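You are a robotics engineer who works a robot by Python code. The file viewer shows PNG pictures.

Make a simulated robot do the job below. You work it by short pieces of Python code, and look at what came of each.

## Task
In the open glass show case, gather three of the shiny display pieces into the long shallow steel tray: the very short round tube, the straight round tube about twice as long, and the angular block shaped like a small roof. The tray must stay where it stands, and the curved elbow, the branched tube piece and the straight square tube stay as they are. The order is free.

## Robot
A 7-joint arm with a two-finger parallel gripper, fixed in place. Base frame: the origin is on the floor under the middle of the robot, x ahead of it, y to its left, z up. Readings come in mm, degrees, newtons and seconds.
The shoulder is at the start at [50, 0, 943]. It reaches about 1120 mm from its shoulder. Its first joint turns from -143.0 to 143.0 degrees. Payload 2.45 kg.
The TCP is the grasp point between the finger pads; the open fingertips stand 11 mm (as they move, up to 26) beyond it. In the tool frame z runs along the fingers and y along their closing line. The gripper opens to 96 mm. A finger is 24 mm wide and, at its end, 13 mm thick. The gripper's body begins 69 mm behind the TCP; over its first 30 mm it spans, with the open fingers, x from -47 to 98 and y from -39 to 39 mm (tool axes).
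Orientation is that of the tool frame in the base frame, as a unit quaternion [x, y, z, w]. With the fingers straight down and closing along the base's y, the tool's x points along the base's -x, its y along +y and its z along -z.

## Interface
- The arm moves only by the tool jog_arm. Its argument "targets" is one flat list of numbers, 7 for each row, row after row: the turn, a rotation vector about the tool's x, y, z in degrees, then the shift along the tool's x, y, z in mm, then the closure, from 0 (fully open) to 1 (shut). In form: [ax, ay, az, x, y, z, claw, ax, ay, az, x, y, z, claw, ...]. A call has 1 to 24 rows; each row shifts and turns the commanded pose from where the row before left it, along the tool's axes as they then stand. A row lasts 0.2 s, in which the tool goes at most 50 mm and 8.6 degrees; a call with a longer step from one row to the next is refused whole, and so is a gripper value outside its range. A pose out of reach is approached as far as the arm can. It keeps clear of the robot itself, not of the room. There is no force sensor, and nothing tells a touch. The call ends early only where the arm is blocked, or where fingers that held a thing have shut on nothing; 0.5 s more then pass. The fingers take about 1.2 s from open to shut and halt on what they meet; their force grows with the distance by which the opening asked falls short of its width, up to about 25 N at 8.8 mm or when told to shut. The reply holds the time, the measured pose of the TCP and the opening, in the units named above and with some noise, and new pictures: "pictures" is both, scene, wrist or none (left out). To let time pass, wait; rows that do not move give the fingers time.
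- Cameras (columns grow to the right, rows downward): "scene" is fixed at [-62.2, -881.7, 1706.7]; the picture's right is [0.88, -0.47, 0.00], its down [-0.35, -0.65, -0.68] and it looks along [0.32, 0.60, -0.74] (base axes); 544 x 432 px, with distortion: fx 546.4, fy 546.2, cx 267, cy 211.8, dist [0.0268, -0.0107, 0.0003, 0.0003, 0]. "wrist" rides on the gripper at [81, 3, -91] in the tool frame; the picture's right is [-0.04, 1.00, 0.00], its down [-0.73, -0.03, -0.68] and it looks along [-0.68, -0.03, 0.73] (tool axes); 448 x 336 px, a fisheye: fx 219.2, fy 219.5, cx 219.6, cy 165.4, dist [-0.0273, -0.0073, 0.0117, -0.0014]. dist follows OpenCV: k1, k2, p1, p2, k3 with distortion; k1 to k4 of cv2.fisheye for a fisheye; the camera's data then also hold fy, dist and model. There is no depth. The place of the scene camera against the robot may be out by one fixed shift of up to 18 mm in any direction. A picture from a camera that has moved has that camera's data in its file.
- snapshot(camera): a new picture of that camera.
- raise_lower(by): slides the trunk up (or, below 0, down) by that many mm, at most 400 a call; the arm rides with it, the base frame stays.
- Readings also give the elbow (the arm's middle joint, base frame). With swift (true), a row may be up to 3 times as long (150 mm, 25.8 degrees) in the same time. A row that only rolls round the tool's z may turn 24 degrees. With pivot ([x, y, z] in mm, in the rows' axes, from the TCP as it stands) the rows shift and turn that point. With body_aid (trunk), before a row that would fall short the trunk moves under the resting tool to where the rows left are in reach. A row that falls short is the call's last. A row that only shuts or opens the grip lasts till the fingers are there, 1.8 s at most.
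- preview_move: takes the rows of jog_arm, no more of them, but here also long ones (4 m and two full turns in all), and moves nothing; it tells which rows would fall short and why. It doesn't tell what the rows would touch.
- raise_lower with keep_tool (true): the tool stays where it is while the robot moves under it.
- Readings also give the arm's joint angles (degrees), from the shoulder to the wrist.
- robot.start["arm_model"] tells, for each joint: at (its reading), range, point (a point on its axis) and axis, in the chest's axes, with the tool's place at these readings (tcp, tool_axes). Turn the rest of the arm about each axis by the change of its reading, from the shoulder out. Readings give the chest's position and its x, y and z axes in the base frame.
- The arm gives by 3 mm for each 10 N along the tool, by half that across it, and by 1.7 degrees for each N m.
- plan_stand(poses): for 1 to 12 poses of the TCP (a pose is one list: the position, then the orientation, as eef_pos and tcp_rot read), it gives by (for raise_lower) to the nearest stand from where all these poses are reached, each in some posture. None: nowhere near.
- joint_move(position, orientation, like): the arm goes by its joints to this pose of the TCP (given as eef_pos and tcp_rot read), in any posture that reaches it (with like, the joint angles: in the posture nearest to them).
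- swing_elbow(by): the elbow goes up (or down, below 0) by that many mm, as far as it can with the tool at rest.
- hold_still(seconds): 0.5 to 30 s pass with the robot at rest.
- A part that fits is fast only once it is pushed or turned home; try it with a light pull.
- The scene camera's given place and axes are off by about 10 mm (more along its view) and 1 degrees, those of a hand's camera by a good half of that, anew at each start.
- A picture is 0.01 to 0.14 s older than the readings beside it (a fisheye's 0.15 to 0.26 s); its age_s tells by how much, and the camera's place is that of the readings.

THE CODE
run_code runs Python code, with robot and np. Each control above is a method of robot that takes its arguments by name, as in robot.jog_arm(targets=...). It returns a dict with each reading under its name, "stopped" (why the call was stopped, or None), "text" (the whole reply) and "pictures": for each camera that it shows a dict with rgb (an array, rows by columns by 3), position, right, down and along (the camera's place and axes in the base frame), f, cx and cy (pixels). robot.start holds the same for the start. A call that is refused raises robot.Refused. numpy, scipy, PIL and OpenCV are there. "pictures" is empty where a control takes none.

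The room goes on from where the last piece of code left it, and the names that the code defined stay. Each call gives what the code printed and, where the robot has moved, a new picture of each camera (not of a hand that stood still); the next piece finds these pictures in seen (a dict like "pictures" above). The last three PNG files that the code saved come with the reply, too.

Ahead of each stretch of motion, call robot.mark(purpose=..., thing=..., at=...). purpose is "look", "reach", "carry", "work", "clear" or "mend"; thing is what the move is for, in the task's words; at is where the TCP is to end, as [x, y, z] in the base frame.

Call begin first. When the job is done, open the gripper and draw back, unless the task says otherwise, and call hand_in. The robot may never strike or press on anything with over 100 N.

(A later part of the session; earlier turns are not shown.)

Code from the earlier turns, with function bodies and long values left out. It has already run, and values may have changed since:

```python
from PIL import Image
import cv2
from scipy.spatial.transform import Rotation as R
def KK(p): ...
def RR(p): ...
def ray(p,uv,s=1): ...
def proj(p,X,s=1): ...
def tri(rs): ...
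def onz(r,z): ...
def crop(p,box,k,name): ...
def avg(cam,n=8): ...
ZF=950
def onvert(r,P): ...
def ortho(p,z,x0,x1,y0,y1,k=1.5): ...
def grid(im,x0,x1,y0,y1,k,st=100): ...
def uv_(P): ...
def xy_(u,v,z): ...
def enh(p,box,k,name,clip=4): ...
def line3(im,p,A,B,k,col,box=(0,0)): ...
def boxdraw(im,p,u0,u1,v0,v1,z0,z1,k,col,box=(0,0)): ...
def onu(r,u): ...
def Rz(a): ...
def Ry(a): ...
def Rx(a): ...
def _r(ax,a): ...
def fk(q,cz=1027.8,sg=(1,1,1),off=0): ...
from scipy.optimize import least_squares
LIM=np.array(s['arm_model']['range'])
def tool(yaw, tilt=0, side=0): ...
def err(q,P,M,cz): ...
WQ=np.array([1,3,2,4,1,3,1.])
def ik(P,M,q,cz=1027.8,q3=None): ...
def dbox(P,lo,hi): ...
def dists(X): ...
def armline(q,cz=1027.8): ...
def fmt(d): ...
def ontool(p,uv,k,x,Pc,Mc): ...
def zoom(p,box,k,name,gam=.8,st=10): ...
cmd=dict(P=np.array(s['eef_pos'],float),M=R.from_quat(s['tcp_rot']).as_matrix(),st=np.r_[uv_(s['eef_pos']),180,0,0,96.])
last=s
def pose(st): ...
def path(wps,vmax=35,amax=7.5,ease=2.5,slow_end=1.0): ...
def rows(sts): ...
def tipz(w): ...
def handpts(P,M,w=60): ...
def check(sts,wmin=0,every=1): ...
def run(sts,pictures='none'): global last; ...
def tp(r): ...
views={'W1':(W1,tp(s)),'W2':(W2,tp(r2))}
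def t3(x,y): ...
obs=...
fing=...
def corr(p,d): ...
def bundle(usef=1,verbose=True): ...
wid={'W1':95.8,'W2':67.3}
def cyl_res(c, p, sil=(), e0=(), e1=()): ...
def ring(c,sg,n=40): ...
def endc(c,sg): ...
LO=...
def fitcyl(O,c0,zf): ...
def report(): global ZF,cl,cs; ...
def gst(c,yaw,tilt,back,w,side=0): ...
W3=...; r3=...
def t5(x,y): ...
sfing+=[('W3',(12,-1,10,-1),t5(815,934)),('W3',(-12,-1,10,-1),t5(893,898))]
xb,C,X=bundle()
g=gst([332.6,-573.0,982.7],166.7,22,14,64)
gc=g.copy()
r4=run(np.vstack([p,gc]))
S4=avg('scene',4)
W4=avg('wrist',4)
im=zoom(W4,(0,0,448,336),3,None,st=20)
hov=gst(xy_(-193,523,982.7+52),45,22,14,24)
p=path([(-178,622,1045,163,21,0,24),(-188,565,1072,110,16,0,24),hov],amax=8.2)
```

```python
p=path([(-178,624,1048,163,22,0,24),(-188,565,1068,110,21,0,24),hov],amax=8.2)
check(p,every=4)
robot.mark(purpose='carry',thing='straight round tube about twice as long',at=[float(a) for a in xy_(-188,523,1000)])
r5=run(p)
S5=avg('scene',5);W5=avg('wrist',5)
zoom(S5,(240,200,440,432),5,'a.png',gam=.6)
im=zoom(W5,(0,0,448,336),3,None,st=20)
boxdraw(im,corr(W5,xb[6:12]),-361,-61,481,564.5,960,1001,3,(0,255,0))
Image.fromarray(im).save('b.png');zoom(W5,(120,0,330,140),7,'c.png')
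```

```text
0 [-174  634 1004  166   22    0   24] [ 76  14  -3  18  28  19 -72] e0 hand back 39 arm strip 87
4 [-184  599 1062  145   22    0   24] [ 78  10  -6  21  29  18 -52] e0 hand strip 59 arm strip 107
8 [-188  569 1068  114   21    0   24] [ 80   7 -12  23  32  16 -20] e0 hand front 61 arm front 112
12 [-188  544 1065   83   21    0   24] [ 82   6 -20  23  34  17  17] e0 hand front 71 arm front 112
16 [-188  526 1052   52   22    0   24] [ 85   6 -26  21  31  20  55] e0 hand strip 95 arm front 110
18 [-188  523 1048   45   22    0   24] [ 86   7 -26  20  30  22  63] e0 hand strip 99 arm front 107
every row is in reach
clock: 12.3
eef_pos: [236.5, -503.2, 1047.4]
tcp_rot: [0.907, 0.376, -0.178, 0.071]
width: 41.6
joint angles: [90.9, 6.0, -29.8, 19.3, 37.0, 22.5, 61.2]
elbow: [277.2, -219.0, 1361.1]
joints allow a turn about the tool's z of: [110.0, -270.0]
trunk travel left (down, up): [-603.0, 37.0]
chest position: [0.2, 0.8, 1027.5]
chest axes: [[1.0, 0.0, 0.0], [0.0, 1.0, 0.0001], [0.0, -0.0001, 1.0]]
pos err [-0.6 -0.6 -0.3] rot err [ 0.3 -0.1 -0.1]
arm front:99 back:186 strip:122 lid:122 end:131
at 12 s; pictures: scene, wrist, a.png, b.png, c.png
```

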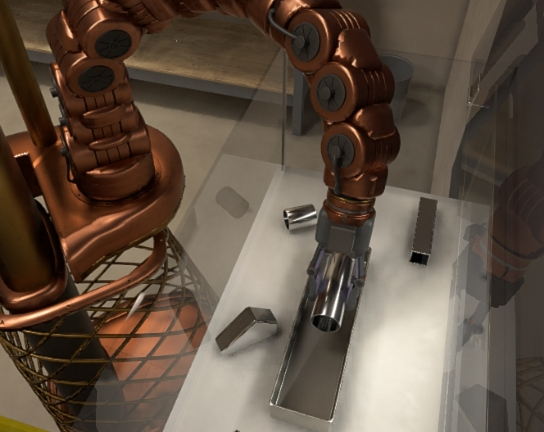

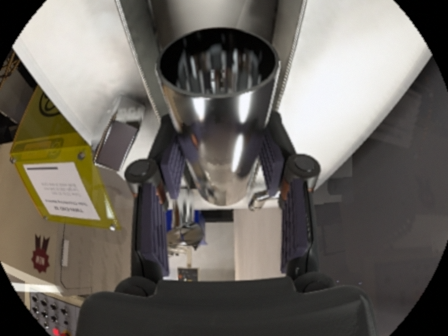

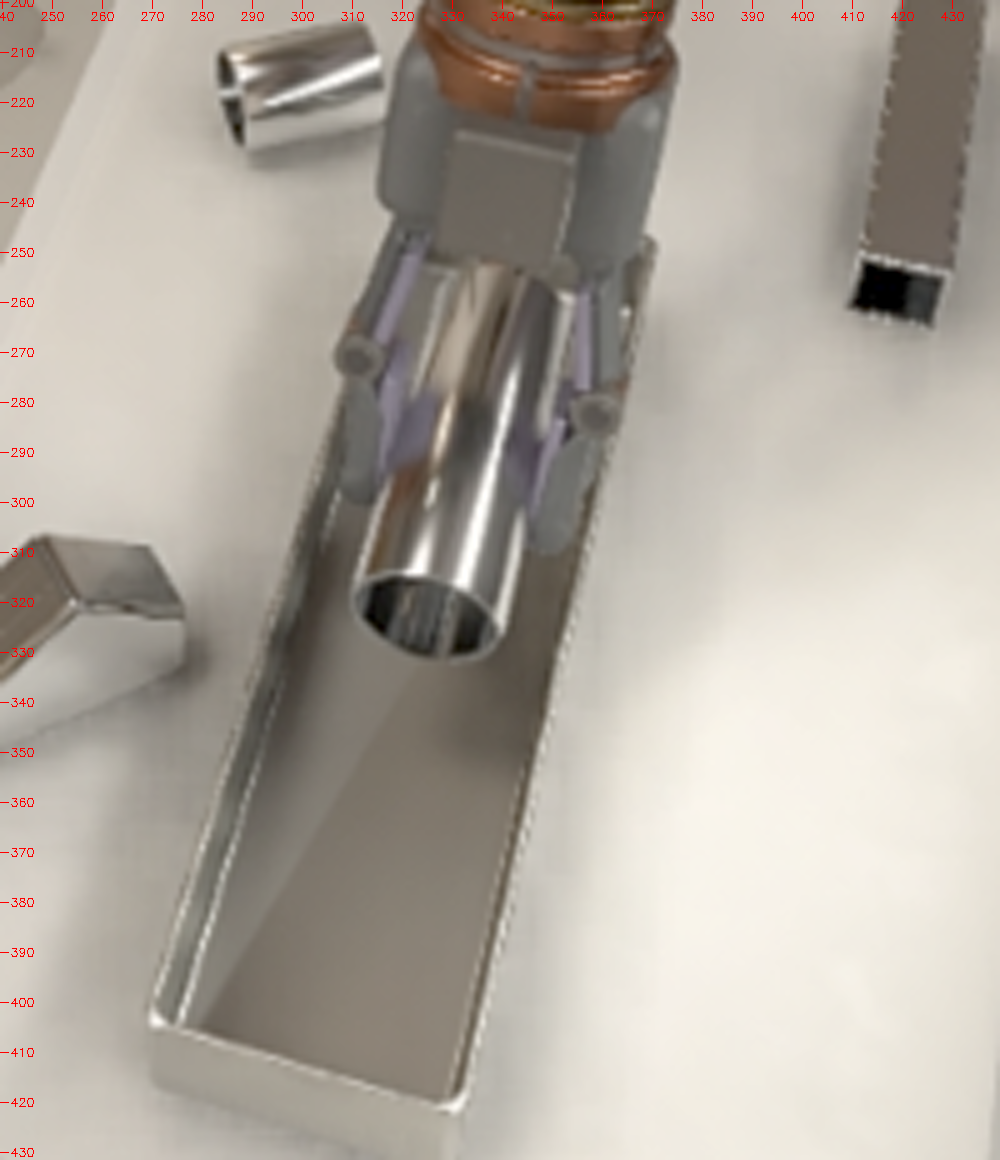

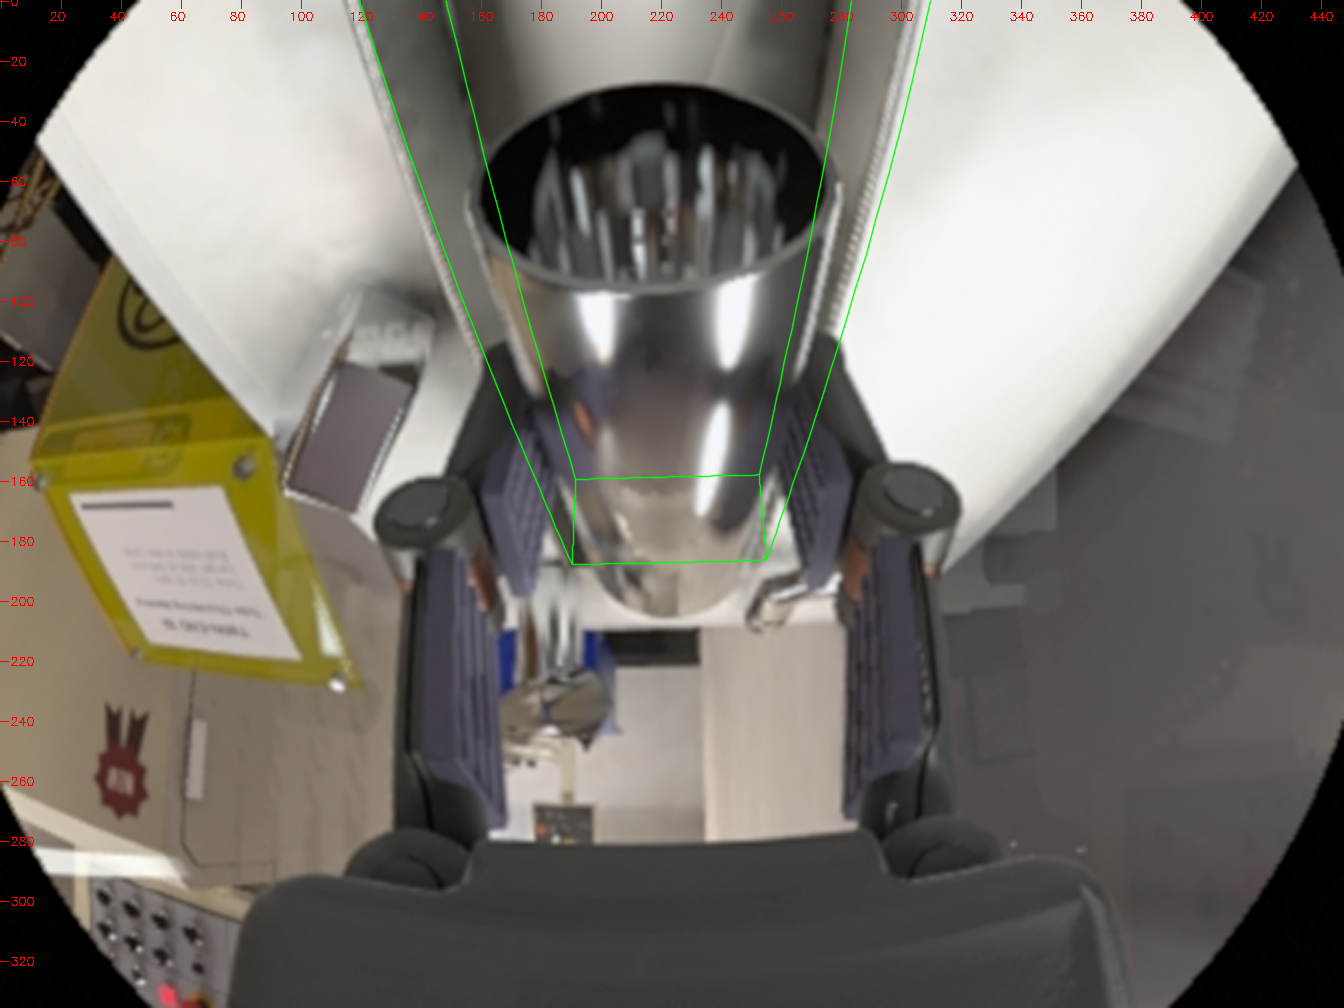

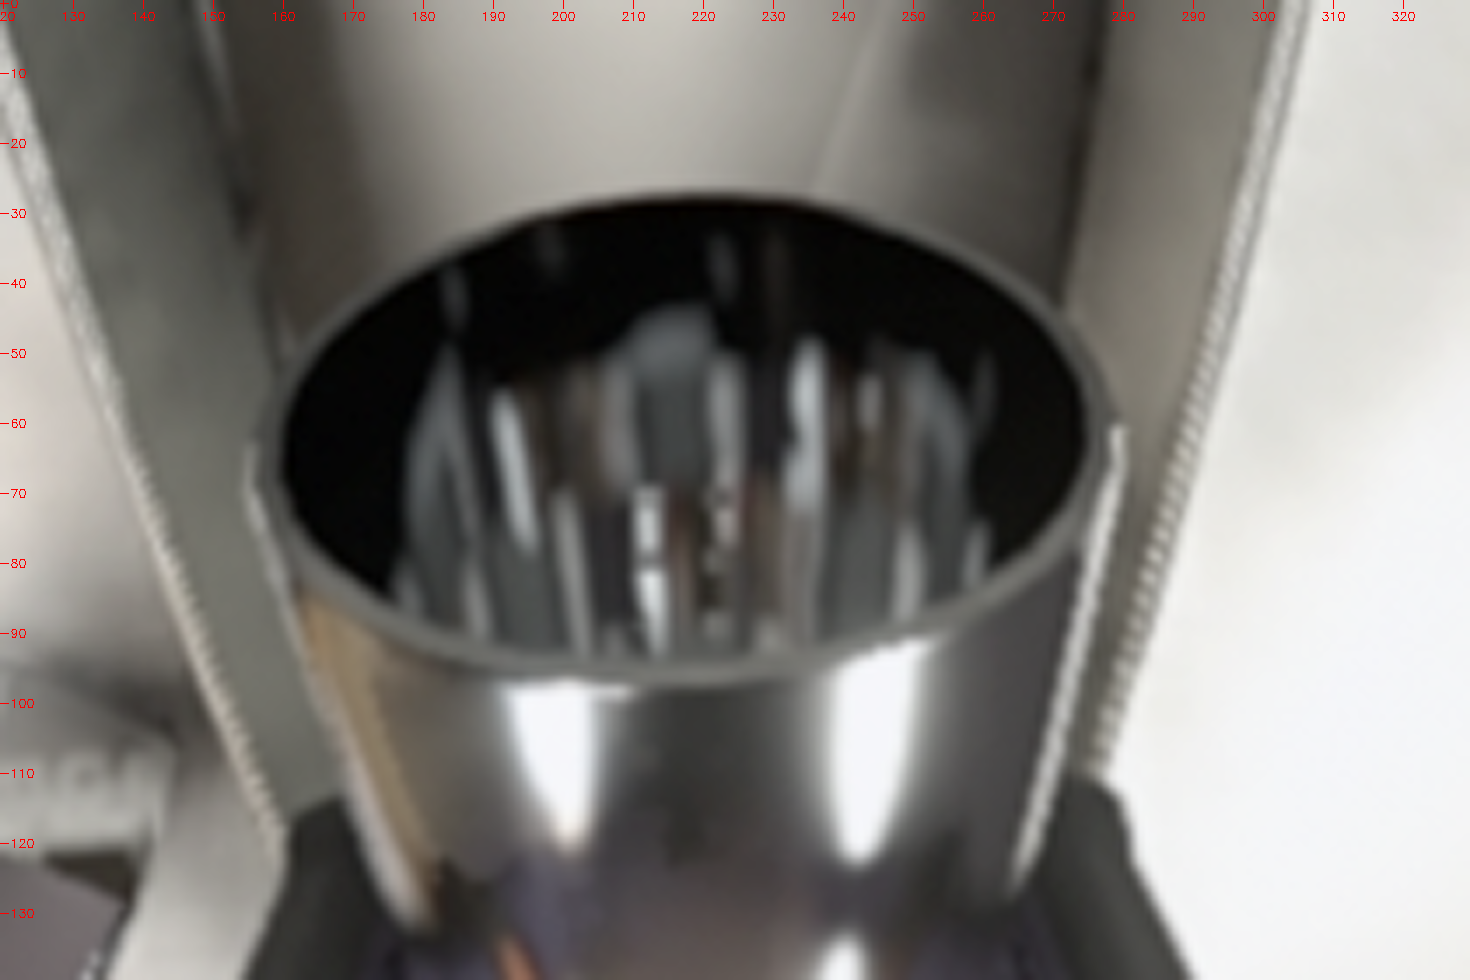

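```python
C5=corr(W5,xb[6:12])
for uv in[(115.3,0),(120.3,0),(158,122),(160,119),(306.5,0),(302,0),(278.5,108),(275.5,108)]: print(uv_(onz(ray(C5,uv),1001)))
for uv in[(148.5,3),(276,10)]:
    print([uv_(onz(ray(C5,uv),z)) for z in(962,966)])
print(uv_(r5['eef_pos']))
# compare IK weightings against the posture the arm really took
def ik(P,M,q,cz=1027.8,q3=None):
    q=np.array(q,float)
    for it in range(30):
        e=err(q,P,M,cz)
        if np.linalg.norm(e)<.05: break
        J=np.array([(err(q+.01*d,P,M,cz)-e)/.01 for d in np.eye(7)]).T;w=1/WQ.copy()
        for k in range(3):
            A=J*w;dq=-w*(A.T@np.linalg.solve(A@A.T+1e-3*np.eye(6),e))
            bad=((q<=LIM[:,0]+1e-6)&(dq<0))|((q>=LIM[:,1]-1e-6)&(dq>0))
            if not bad.any(): break
            w[bad]=0
        q=np.clip(q+dq*min(1,4/np.abs(dq).max()),LIM[:,0],LIM[:,1])
    return q,np.linalg.norm(err(q,P,M,cz))
for w in([1,1,1,1,1,1,1.],[1,3,2,4,1,3,1.]):
    WQ=np.array(w);q=np.array(r4['joint angles'])
    for st in p: q,e=ik(*pose(st),q)
    print(w,q,r5['joint angles'])
zoom(W5,(80,85,170,180),11,'a.png')
```

```text
[-124.3  479.  1001. ]
[-125.   481.4 1001. ]
[-219.9  477.5 1001. ]
[-216.5  480.  1001. ]
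[-128.9  563.  1001. ]
[-129.3  560.9 1001. ]
[-207.9  562.6 1001. ]
[-207.9  560.5 1001. ]
[array([-143.7,  481.3,  962. ]), array([-142.3,  482.6,  966. ])]
[array([-153. ,  560.2,  962. ]), array([-151.3,  559.1,  966. ])]
[-188.6  523.  1047.4]
[1, 1, 1, 1, 1, 1, 1.0] [ 97.7   4.5 -34.3  18.   46.9  23.8  58.4] [90.9, 6.0, -29.8, 19.3, 37.0, 22.5, 61.2]
[1, 3, 2, 4, 1, 3, 1.0] [ 86.4   6.7 -26.4  20.1  30.4  21.5  63.3] [90.9, 6.0, -29.8, 19.3, 37.0, 22.5, 61.2]
at 12 s; pictures: a.png
```

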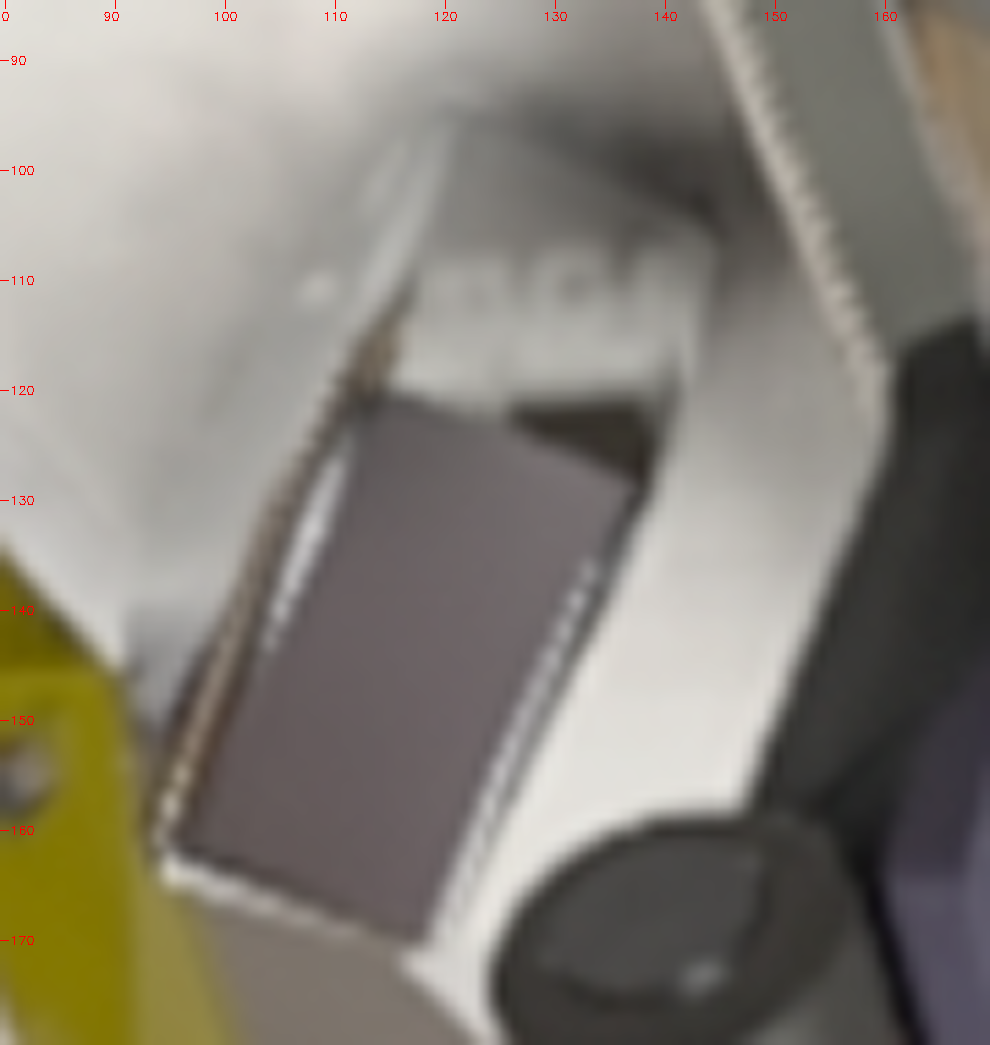

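```python
WQ=np.array([1,3,2,4,1,3,1.])**.5
pl=hov.copy();pl[1]=520.9;pl[2]=999.2
sv=dict(cmd)
def simulate(segs,every=3):
    sv=dict(cmd);q=np.array(last['joint angles']);cz=last['chest position'][2]
    for wps in segs:
        p=path(wps)
        for i,st in enumerate(p):
            P,M=pose(st);q,e=ik(P,M,q,cz)
            if i%every==every-1 or i==len(p)-1:
                h=dists(handpts(P,M,st[6]));kh=min(h,key=h.get)
                print(i,np.round(st).astype(int),np.round(q).astype(int),f'e{e:.0f} hand {kh} {h[kh]:.0f} arm',fmt(dists(armline(q,cz))))
        cmd['st']=p[-1];print('--')
    cmd.update(sv)
gs=gst([299,-311.5,980],-12.3,20,14,58);gr=gst([120,-473,990],-2,25,10,48)
up=np.array([0,0,1,0,0,0,0.])
simulate([[pl],[pl+50*up,gst([299,-311.5,980],-12.3,20,70,58)],[gs],[gs+50*up,(-96,521,1045,45,20,0,24)],[(-96,521,997,45,20,0,24)],[(-96,521,1050,45,20,0,44),gst([120,-473,990],-2,25,85,48)],[gr],[gr+55*up,(-300,521,1055,45,25,0,24)],[(-300,521,1002,45,25,0,24)]])
```

```text
2 [-188  521 1006   45   22    0   24] [ 89   7 -31  21  39  20  61] e0 hand front 111 arm front:75 back:188 strip:129 lid:134 end:112
3 [-188  521  999   45   22    0   24] [ 88   7 -31  21  40  20  61] e0 hand front 111 arm front:71 back:188 strip:131 lid:137 end:109
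--
2 [-181  518 1049   43   22    0   25] [ 90   6 -30  19  38  23  63] e0 hand strip 102 arm front:100 back:188 strip:124 lid:124 end:129
5 [-110  493 1048   22   21    0   38] [ 88   5 -33  18  42  27  88] e0 hand front 79 arm front:97 back:186 strip:122 lid:122 end:105
8 [ -39  467 1047    1   20    0   50] [ 84   4 -34  18  47  31 112] e0 hand end 42 arm front:97 back:190 strip:126 lid:126 end:89
11 [   4  452 1046  -12   20    0   58] [ 82   3 -34  18  51  33 127] e0 hand end 20 arm front:98 back:196 strip:132 lid:133 end:64
--
2 [  -5  438 1000  -12   20    0   58] [ 77   4 -36  21  54  30 123] e0 hand front 28 arm front:65 back:210 strip:151 lid:155 end:50
3 [ -6 436 993 -12  20   0  58] [ 76   4 -36  21  54  30 122] e0 hand front 26 arm front:60 back:212 strip:155 lid:158 end:47
--
2 [  -9  439 1044  -10   20    0   57] [ 80   3 -34  20  50  32 121] e0 hand front 28 arm front:96 back:211 strip:147 lid:147 end:73
5 [ -43  470 1045   11   20    0   44] [ 81   4 -34  19  46  29 102] e0 hand end 33 arm front:95 back:198 strip:134 lid:135 end:83
8 [ -76  502 1045   32   20    0   32] [ 81   4 -32  20  43  26  80] e0 hand end 54 arm front:96 back:191 strip:127 lid:127 end:97
11 [ -96  521 1045   45   20    0   24] [ 81   5 -31  20  41  24  67] e0 hand end 76 arm front:98 back:188 strip:124 lid:124 end:104
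--
2 [ -96  521 1003   45   20    0   24] [ 78   6 -32  22  44  22  66] e0 hand end 76 arm front:71 back:188 strip:129 lid:134 end:77
3 [-96 521 997  45  20   0  24] [ 78   6 -32  22  44  21  66] e0 hand end 76 arm front:67 back:188 strip:131 lid:137 end:73
--
2 [ -97  520 1053   45   20    0   45] [ 82   5 -31  20  41  24  67] e0 hand end 77 arm front:103 back:188 strip:124 lid:124 end:110
5 [-154  487 1065   24   22    0   48] [ 91   5 -31  18  37  27  83] e0 hand front 74 arm front:109 back:193 strip:129 lid:129 end:127
8 [-209  455 1067    4   24    0   48] [100   6 -31  16  33  29  98] e0 hand front 42 arm front:109 back:197 strip:133 lid:133 end:151
10 [-225  446 1067   -2   25    0   48] [103   6 -30  16  31  30 103] e0 hand front 34 arm front:105 back:198 strip:134 lid:134 end:163
--
2 [-240  430 1021   -2   25    0   48] [102   7 -32  18  34  27 101] e0 hand front 18 arm front:81 back:214 strip:152 lid:153 end:149
4 [-247  422  999   -2   25    0   48] [101   7 -32  19  35  26 100] e0 hand front 10 arm front:67 back:221 strip:160 lid:161 end:144
--
2 [-247  423 1054   -2   25    0   48] [103   6 -31  18  32  28  98] e0 hand front 11 arm front:83 back:221 strip:157 lid:157 end:164
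5 [-270  466 1055   19   25    0   37] [103   7 -30  17  30  25  82] e0 hand front 54 arm front:100 back:203 strip:139 lid:140 end:167
8 [-293  509 1055   39   25    0   27] [102   8 -28  17  28  22  64] e0 hand front 98 arm front:100 back:191 strip:127 lid:127 end:179
10 [-300  521 1055   45   25    0   24] [102   8 -28  17  28  21  58] e0 hand strip 97 arm front:101 back:188 strip:124 lid:124 end:184
--
2 [-300  521 1009   45   25    0   24] [101   9 -29  18  30  19  59] e0 hand front 111 arm front:74 back:188 strip:130 lid:135 end:170
3 [-300  521 1002   45   25    0   24] [101   9 -29  18  30  19  59] e0 hand front 111 arm front:70 back:188 strip:132 lid:137 end:168
--
at 12 s; pictures: none, as the robot has not moved
```

```python
def ik3(P,M,q,q3,cz=1027.6):
    r=least_squares(lambda x:np.r_[err(x,P,M,cz),x[2]-q3],q);return r.x
q=np.array(r5['joint angles']);P,M=pose(hov);Q={}
for q3 in range(-30,16,5):
    q=ik3(P,M,q,q3);Q[q3]=q;print(q,fk(q)[0][9],fmt(dists(armline(q))))
keep=last;last=dict(last);last['joint angles']=Q[-5]
simulate([[pl],[pl+50*up,gst([299,-311.5,980],-12.3,20,70,58)],[gs],[gs+50*up,(-96,521,1045,45,20,0,24)],[(-96,521,997,45,20,0,24)],[(-96,521,1050,45,20,0,44),gst([120,-473,990],-2,25,85,48)],[gr],[gr+55*up,(-300,521,1055,45,25,0,24)],[(-300,521,1002,45,25,0,24)]],every=30)
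last=keep
```

```text
[ 91.2   5.8 -30.   19.3  37.8  22.5  60.8] [ 278.1 -219.1 1361.5] front:99 back:186 strip:122 lid:122 end:131
[ 84.6   7.  -25.   20.4  27.4  21.2  64.4] [ 272.3 -226.1 1376.5] front:110 back:186 strip:122 lid:122 end:149
[ 78.7   7.8 -20.   21.3  17.1  20.3  68.7] [ 264.2 -233.8 1389.2] front:117 back:186 strip:122 lid:122 end:165
[ 73.3   8.3 -15.   21.9   6.5  19.7  73.6] [ 254.1 -242.  1399.5] front:122 back:186 strip:122 lid:122 end:179
[ 68.1   8.6 -10.   22.3  -4.1  19.5  78.7] [ 242.5 -250.4 1407.2] front:126 back:186 strip:122 lid:122 end:191
[ 63.1   8.8  -5.   22.5 -14.6  19.6  83.9] [ 229.6 -258.6 1412.2] front:127 back:186 strip:122 lid:122 end:199
[ 58.2   8.8  -0.   22.6 -24.9  20.1  88.7] [ 215.8 -266.6 1414.3] front:127 back:186 strip:122 lid:122 end:203
[ 53.3   8.7   5.   22.6 -34.7  20.9  93. ] [ 201.6 -274.  1413.5] front:126 back:186 strip:122 lid:122 end:207
[ 48.4   8.4  10.   22.4 -44.1  21.9  96.6] [ 187.4 -280.6 1409.9] front:124 back:186 strip:122 lid:122 end:209
[ 43.2   8.   15.   22.  -53.1  23.3  99.3] [ 173.6 -286.3 1403.4] front:120 back:186 strip:122 lid:122 end:211
3 [-188  521  999   45   22    0   24] [ 64  10  -6  24 -14  17  87] e0 hand front 111 arm front:100 back:188 strip:132 lid:136 end:181
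--
11 [   4  452 1046  -12   20    0   58] [ 54   8 -12  22  11  28 142] e0 hand end 20 arm front:109 back:196 strip:132 lid:133 end:69
--
3 [ -6 436 993 -12  20   0  58] [ 53   8 -12  25  12  24 141] e0 hand front 26 arm front:93 back:212 strip:153 lid:155 end:67
--
11 [ -96  521 1045   45   20    0   24] [ 55   8  -6  23 -10  20  90] e0 hand end 76 arm front:128 back:188 strip:124 lid:124 end:128
--
3 [-96 521 997  45  20   0  24] [55  9 -7 25 -9 18 92] e0 hand end 76 arm front:101 back:188 strip:131 lid:136 end:113
--
10 [-225  446 1067   -2   25    0   48] [ 73  10  -8  20  -8  27 117] e0 hand front 34 arm front:105 back:198 strip:134 lid:134 end:226
--
4 [-247  422  999   -2   25    0   48] [ 75  10  -8  23  -9  23 118] e0 hand front 10 arm front:82 back:221 strip:160 lid:161 end:221
--
10 [-300  521 1055   45   25    0   24] [ 72  10  -3  20 -21  19  76] e0 hand strip 97 arm front:123 back:188 strip:124 lid:124 end:247
--
3 [-300  521 1002   45   25    0   24] [ 73  11  -4  22 -21  17  80] e0 hand front 111 arm front:93 back:188 strip:132 lid:137 end:234
--
at 12 s; pictures: none, as the robot has not moved
```

```python
r=robot.swing_elbow(by=50);last=r;print(r['text'])
print('pos err',np.array(r['eef_pos'])-cmd['P'],'rot err',np.degrees(R.from_matrix(cmd['M'].T@R.from_quat(r['tcp_rot']).as_matrix()).as_rotvec()),uv_(r['eef_pos']))
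print(fmt(dists(armline(r['joint angles']))))
r6=r;W6=avg('wrist',5);S6=avg('scene',4)
im=zoom(W6,(80,0,360,220),5,None,st=20)
boxdraw(im,corr(W6,xb[6:12]),-361,-61,478.3,562.8,960,1001,5,(0,255,0),(80,0))
Image.fromarray(im).save('b.png')
```

```text
clock: 13.9
eef_pos: [236.4, -503.1, 1047.2]
tcp_rot: [0.907, 0.377, -0.177, 0.07]
width: 41.6
joint angles: [67.3, 8.7, -9.2, 22.3, -5.7, 19.5, 79.4]
elbow: [241.7, -251.8, 1404.2]
trunk travel left (down, up): [-603.0, 37.0]
chest position: [-0.2, -0.0, 1026.3]
chest axes: [[1.0, -0.0001, 0.0001], [0.0001, 1.0, 0.0002], [-0.0001, -0.0002, 1.0]]
pos err [-0.7 -0.5 -0.5] rot err [ 0.3  0.1 -0.2] [-188.6  522.9 1047.2]
front:126 back:185 strip:121 lid:122 end:192
at 14 s; pictures: scene, wrist, b.png
```

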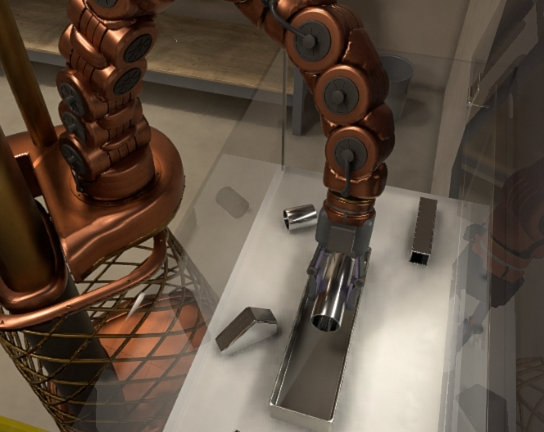

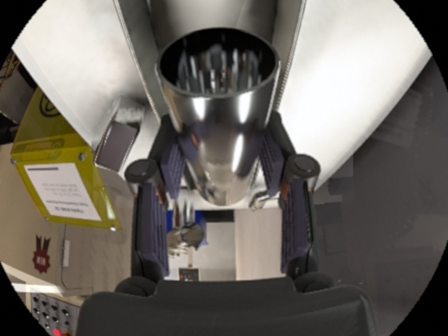

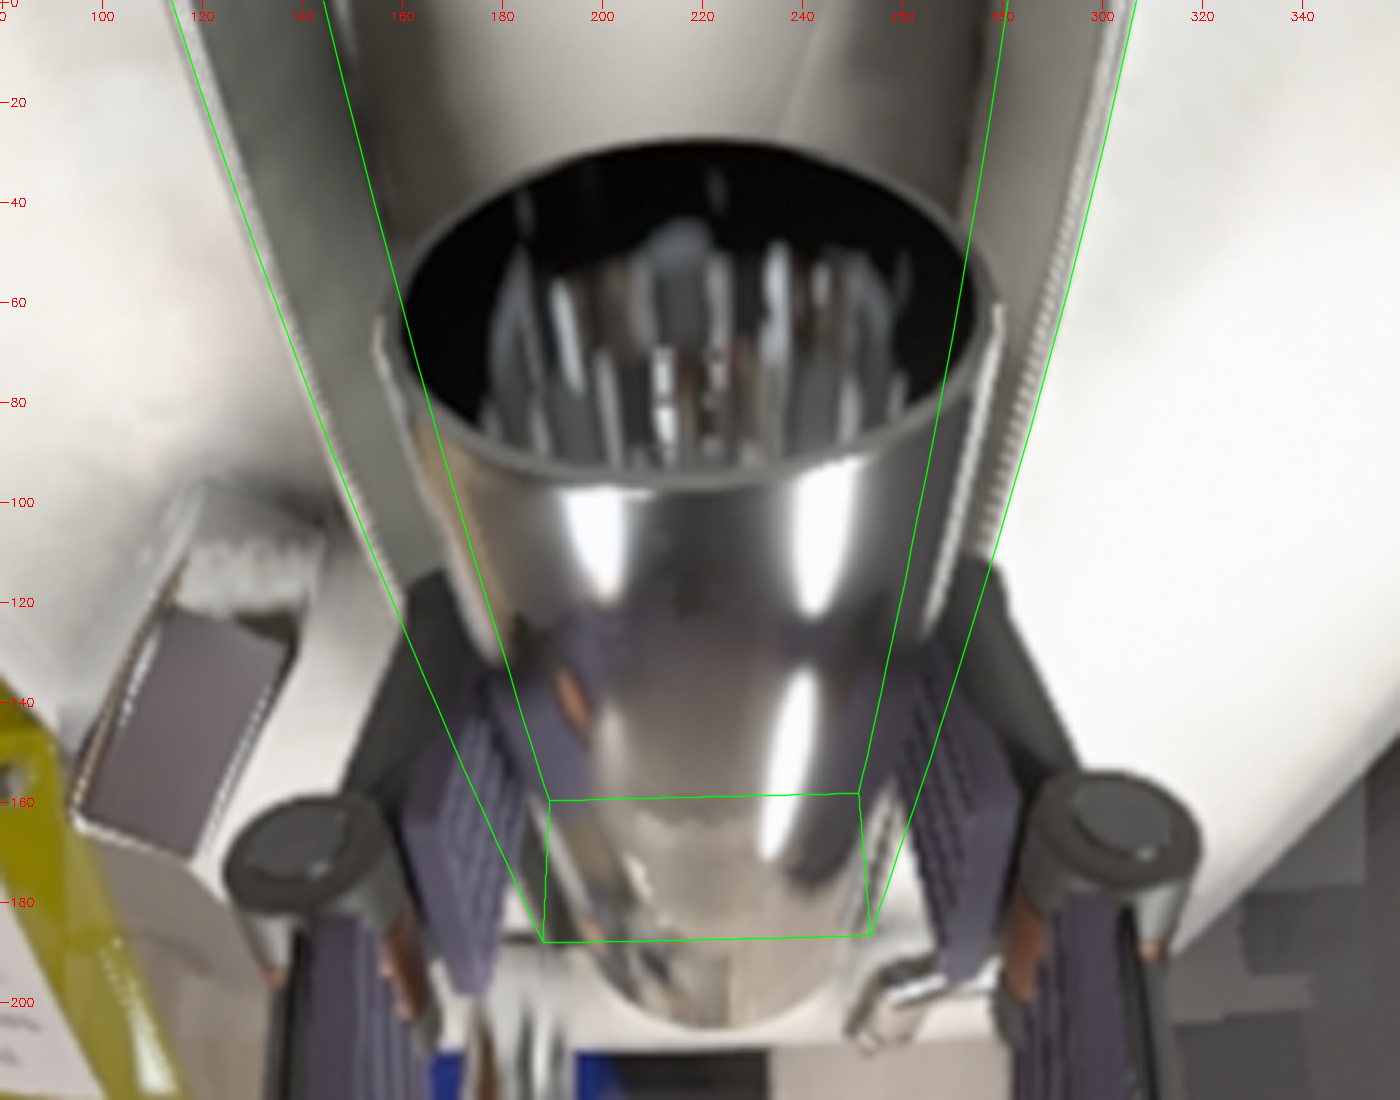

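```python
pl[2]=999.4
p=path([pl],vmax=20,ease=2,slow_end=1.5)
r=run(p)
ok=(not r['stopped']) and np.linalg.norm(np.array(r['eef_pos'])-cmd['P'])<3
if ok:
    robot.mark(purpose='clear',thing='straight round tube about twice as long',at=[float(a) for a in xy_(-180,521,1050)])
    o=pl.copy();o[6]=49
    r7=run([o])
W7=avg('wrist',4);S7=avg('scene',4)
zoom(S7,(240,200,440,432),5,'a.png',gam=.6);zoom(W7,(0,0,448,336),3,'b.png',st=20)
```

```text
clock: 15.2
eef_pos: [235.0, -500.7, 999.4]
tcp_rot: [0.907, 0.375, -0.176, 0.073]
width: 41.6
joint angles: [67.4, 9.5, -10.2, 23.8, -4.7, 16.7, 81.4]
elbow: [247.5, -266.2, 1380.7]
joints allow a turn about the tool's z of: [110.0, -280.0]
trunk travel left (down, up): [-603.0, 37.0]
chest position: [-0.1, 0.1, 1026.4]
chest axes: [[1.0, 0.0, 0.0], [0.0, 1.0, 0.0], [0.0, 0.0, 1.0]]
pos err [-0.6  0.4  0. ] rot err [0.  0.  0.1]
arm front:98 back:189 strip:132 lid:137 end:173
clock: 15.7
eef_pos: [234.5, -501.8, 999.5]
tcp_rot: [0.907, 0.375, -0.176, 0.073]
width: 46.7
joint angles: [67.4, 9.6, -10.2, 23.8, -4.7, 16.7, 81.4]
elbow: [250.3, -264.0, 1376.5]
joints allow a turn about the tool's z of: [110.0, -280.0]
trunk travel left (down, up): [-603.0, 37.0]
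chest position: [-0.1, 0.1, 1026.4]
chest axes: [[1.0, 0.0, 0.0], [0.0, 1.0, 0.0001], [0.0, -0.0001, 1.0]]
pos err [-1.1 -0.7  0.1] rot err [0.  0.  0.1]
arm front:97 back:189 strip:133 lid:137 end:173
at 16 s; pictures: scene, wrist, a.png, b.png
```

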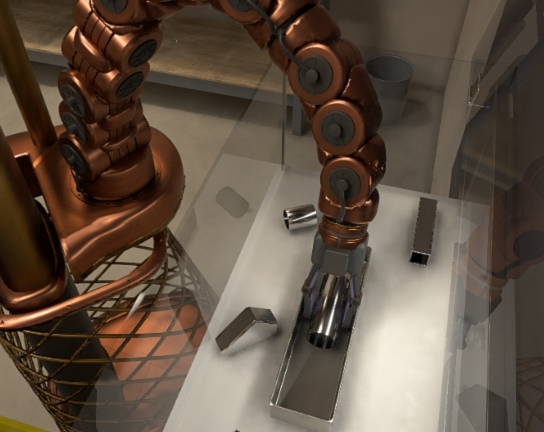

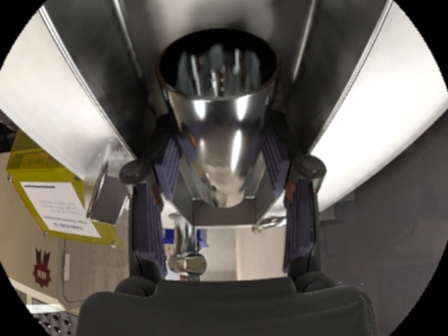

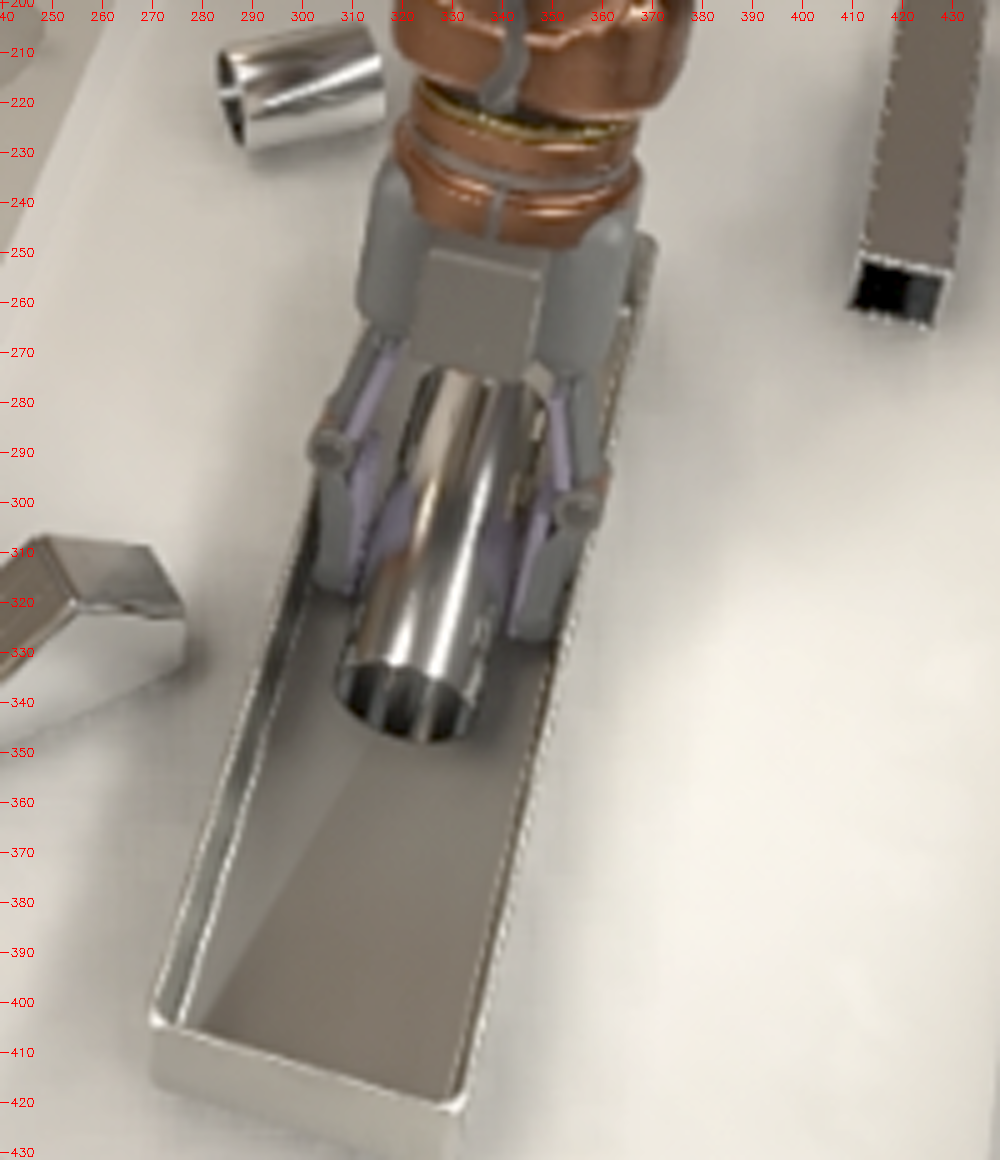

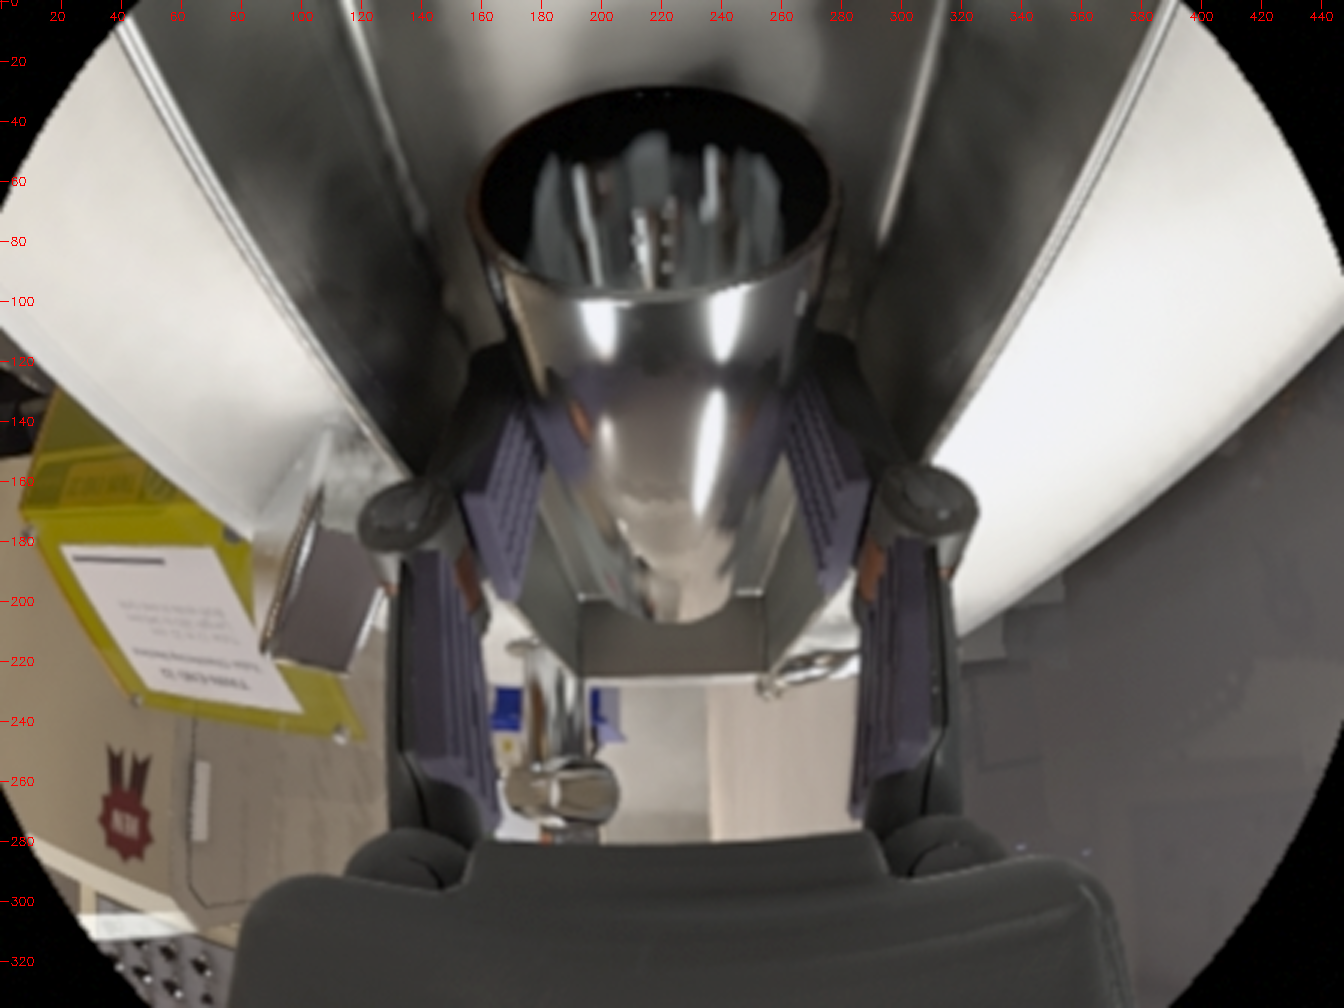

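```python
def gst2(c,yaw,tilt,roll,back,w):
    M=Rz(yaw)@Rx(180)@Rx(roll)@Ry(-tilt)
    a=least_squares(lambda a:R.from_matrix(tool(*a).T@M).as_rotvec(),[yaw,tilt,roll+1e-3]).x
    return np.r_[uv_(np.array(c[:3])-back*M[:,2]),a,w]
c0=[297.5,-313.5,980.3]
pre=gst2(c0,-12.3,17,4,14+55,58);gs=gst2(c0,-12.3,17,4,14,58)
o=cmd['st'].copy()
wp=[o+[6,0,45,0,0,0,0],(-110,495,1066,20,20,2,55),pre]
simulate([wp,[gs]],every=1)
p=path(wp,amax=8.2);print(robot.preview_move(targets=rows(p))['text'])
```

```text
0 [-188  521 1008   45   22    0   49] [ 67   9 -10  24  -5  17  81] e0 hand front 107 arm front:102 back:188 strip:129 lid:134 end:175
1 [-186  521 1028   45   22    0   49] [ 67   9 -10  23  -5  18  80] e0 hand front 107 arm front:113 back:188 strip:125 lid:128 end:182
2 [-172  519 1053   43   22    0   50] [ 66   8 -10  22  -4  20  82] e0 hand strip 100 arm front:129 back:186 strip:122 lid:123 end:184
3 [-153  512 1060   36   21    1   52] [ 66   8 -11  22  -2  22  89] e0 hand front 97 arm front:136 back:182 strip:118 lid:118 end:175
4 [-135  505 1064   29   21    1   53] [ 66   8 -12  21   1  24  95] e0 hand front 90 arm front:141 back:179 strip:115 lid:115 end:168
5 [-116  497 1066   22   20    2   55] [ 65   8 -12  20   3  26 102] e0 hand front 81 arm front:143 back:177 strip:113 lid:113 end:159
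6 [ -95  489 1066   15   20    2   56] [ 65   8 -13  20   6  27 109] e0 hand front 72 arm front:138 back:177 strip:113 lid:114 end:148
7 [ -72  480 1064    8   19    3   57] [ 64   8 -13  20   9  28 116] e0 hand front 64 arm front:132 back:180 strip:115 lid:116 end:136
8 [ -49  470 1060    1   18    3   57] [ 63   8 -14  21  12  28 123] e0 hand front 56 arm front:125 back:184 strip:120 lid:120 end:122
9 [ -26  461 1054   -5   18    4   58] [ 62   8 -14  21  15  28 129] e0 hand end 45 arm front:117 back:190 strip:126 lid:126 end:109
10 [ -10  454 1048   -9   17    4   58] [ 61   8 -14  22  18  28 133] e0 hand end 37 arm front:111 back:196 strip:132 lid:132 end:99
11 [  -4  452 1046  -11   17    4   58] [ 60   7 -14  22  19  28 135] e0 hand end 35 arm front:108 back:198 strip:134 lid:134 end:96
--
0 [  -5  449 1039  -11   17    4   58] [ 60   7 -14  22  19  28 134] e0 hand end 35 arm front:106 back:200 strip:136 lid:136 end:95
1 [  -7  444 1020  -11   17    4   58] [ 60   8 -14  23  19  26 134] e0 hand front 34 arm front:101 back:206 strip:143 lid:145 end:93
2 [  -9  438 1001  -11   17    4   58] [ 59   8 -15  24  20  25 133] e0 hand front 28 arm front:95 back:211 strip:151 lid:153 end:91
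3 [-10 436 994 -11  17   4  58] [ 59   8 -15  25  20  24 133] e0 hand front 26 arm front:93 back:213 strip:154 lid:156 end:90
--
every row is in reach
at 16 s; pictures: scene, wrist
```

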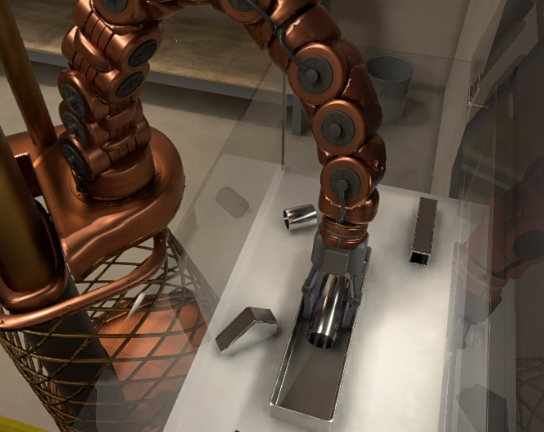

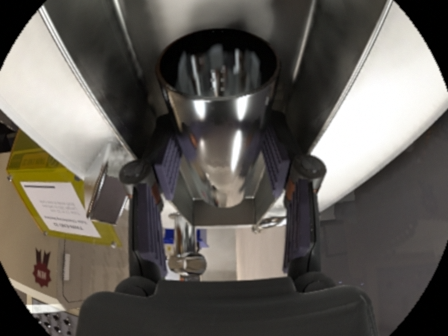

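```python
wp=[o+[6,0,48,0,0,0,0],(-110,495,1064,20,20,2,55),pre]
p=path(wp,amax=8.2)
robot.mark(purpose='reach',thing='very short round tube',at=[float(a) for a in pose(gs)[0]])
r8=run(p)
W8=avg('wrist',6);S8=avg('scene',6)
zoom(S8,(240,130,440,432),4,'a.png',gam=.6)
im=zoom(W8,(130,0,330,170),7,None)
Image.fromarray(im).save('c.png')
im=zoom(W8,(0,0,448,336),3,None,st=20);C8=corr(W8,xb[6:12])
for sg in(-1,1): cv2.polylines(im,[proj(C8,ring(c0+[-12.3,50,18.7],sg),3).round().astype(np.int32)],True,(0,255,0),1)
boxdraw(im,C8,-361,-61,478.3,562.8,961.5,1001,3,(0,255,0));boxdraw(im,C8,-610,120,364,712,961.5,1248,3,(0,255,255))
Image.fromarray(im).save('b.png')
```

```text
clock: 18.3
eef_pos: [314.8, -323.1, 1046.3]
tcp_rot: [0.983, -0.101, -0.143, -0.047]
width: 58.7
joint angles: [61.2, 7.3, -15.2, 22.0, 20.0, 28.1, 134.0]
elbow: [292.0, -180.3, 1408.0]
joints allow a turn about the tool's z of: [50.0, -340.0]
trunk travel left (down, up): [-603.0, 37.0]
chest position: [-0.1, 0.2, 1026.4]
chest axes: [[1.0, 0.0, 0.0], [0.0, 1.0, 0.0], [0.0, 0.0, 1.0]]
pos err [-1.4 -0.8  0.2] rot err [-0.3  0.1  0.1]
arm front:107 back:199 strip:135 lid:136 end:95
at 18 s; pictures: scene, wrist, a.png, c.png, b.png
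```

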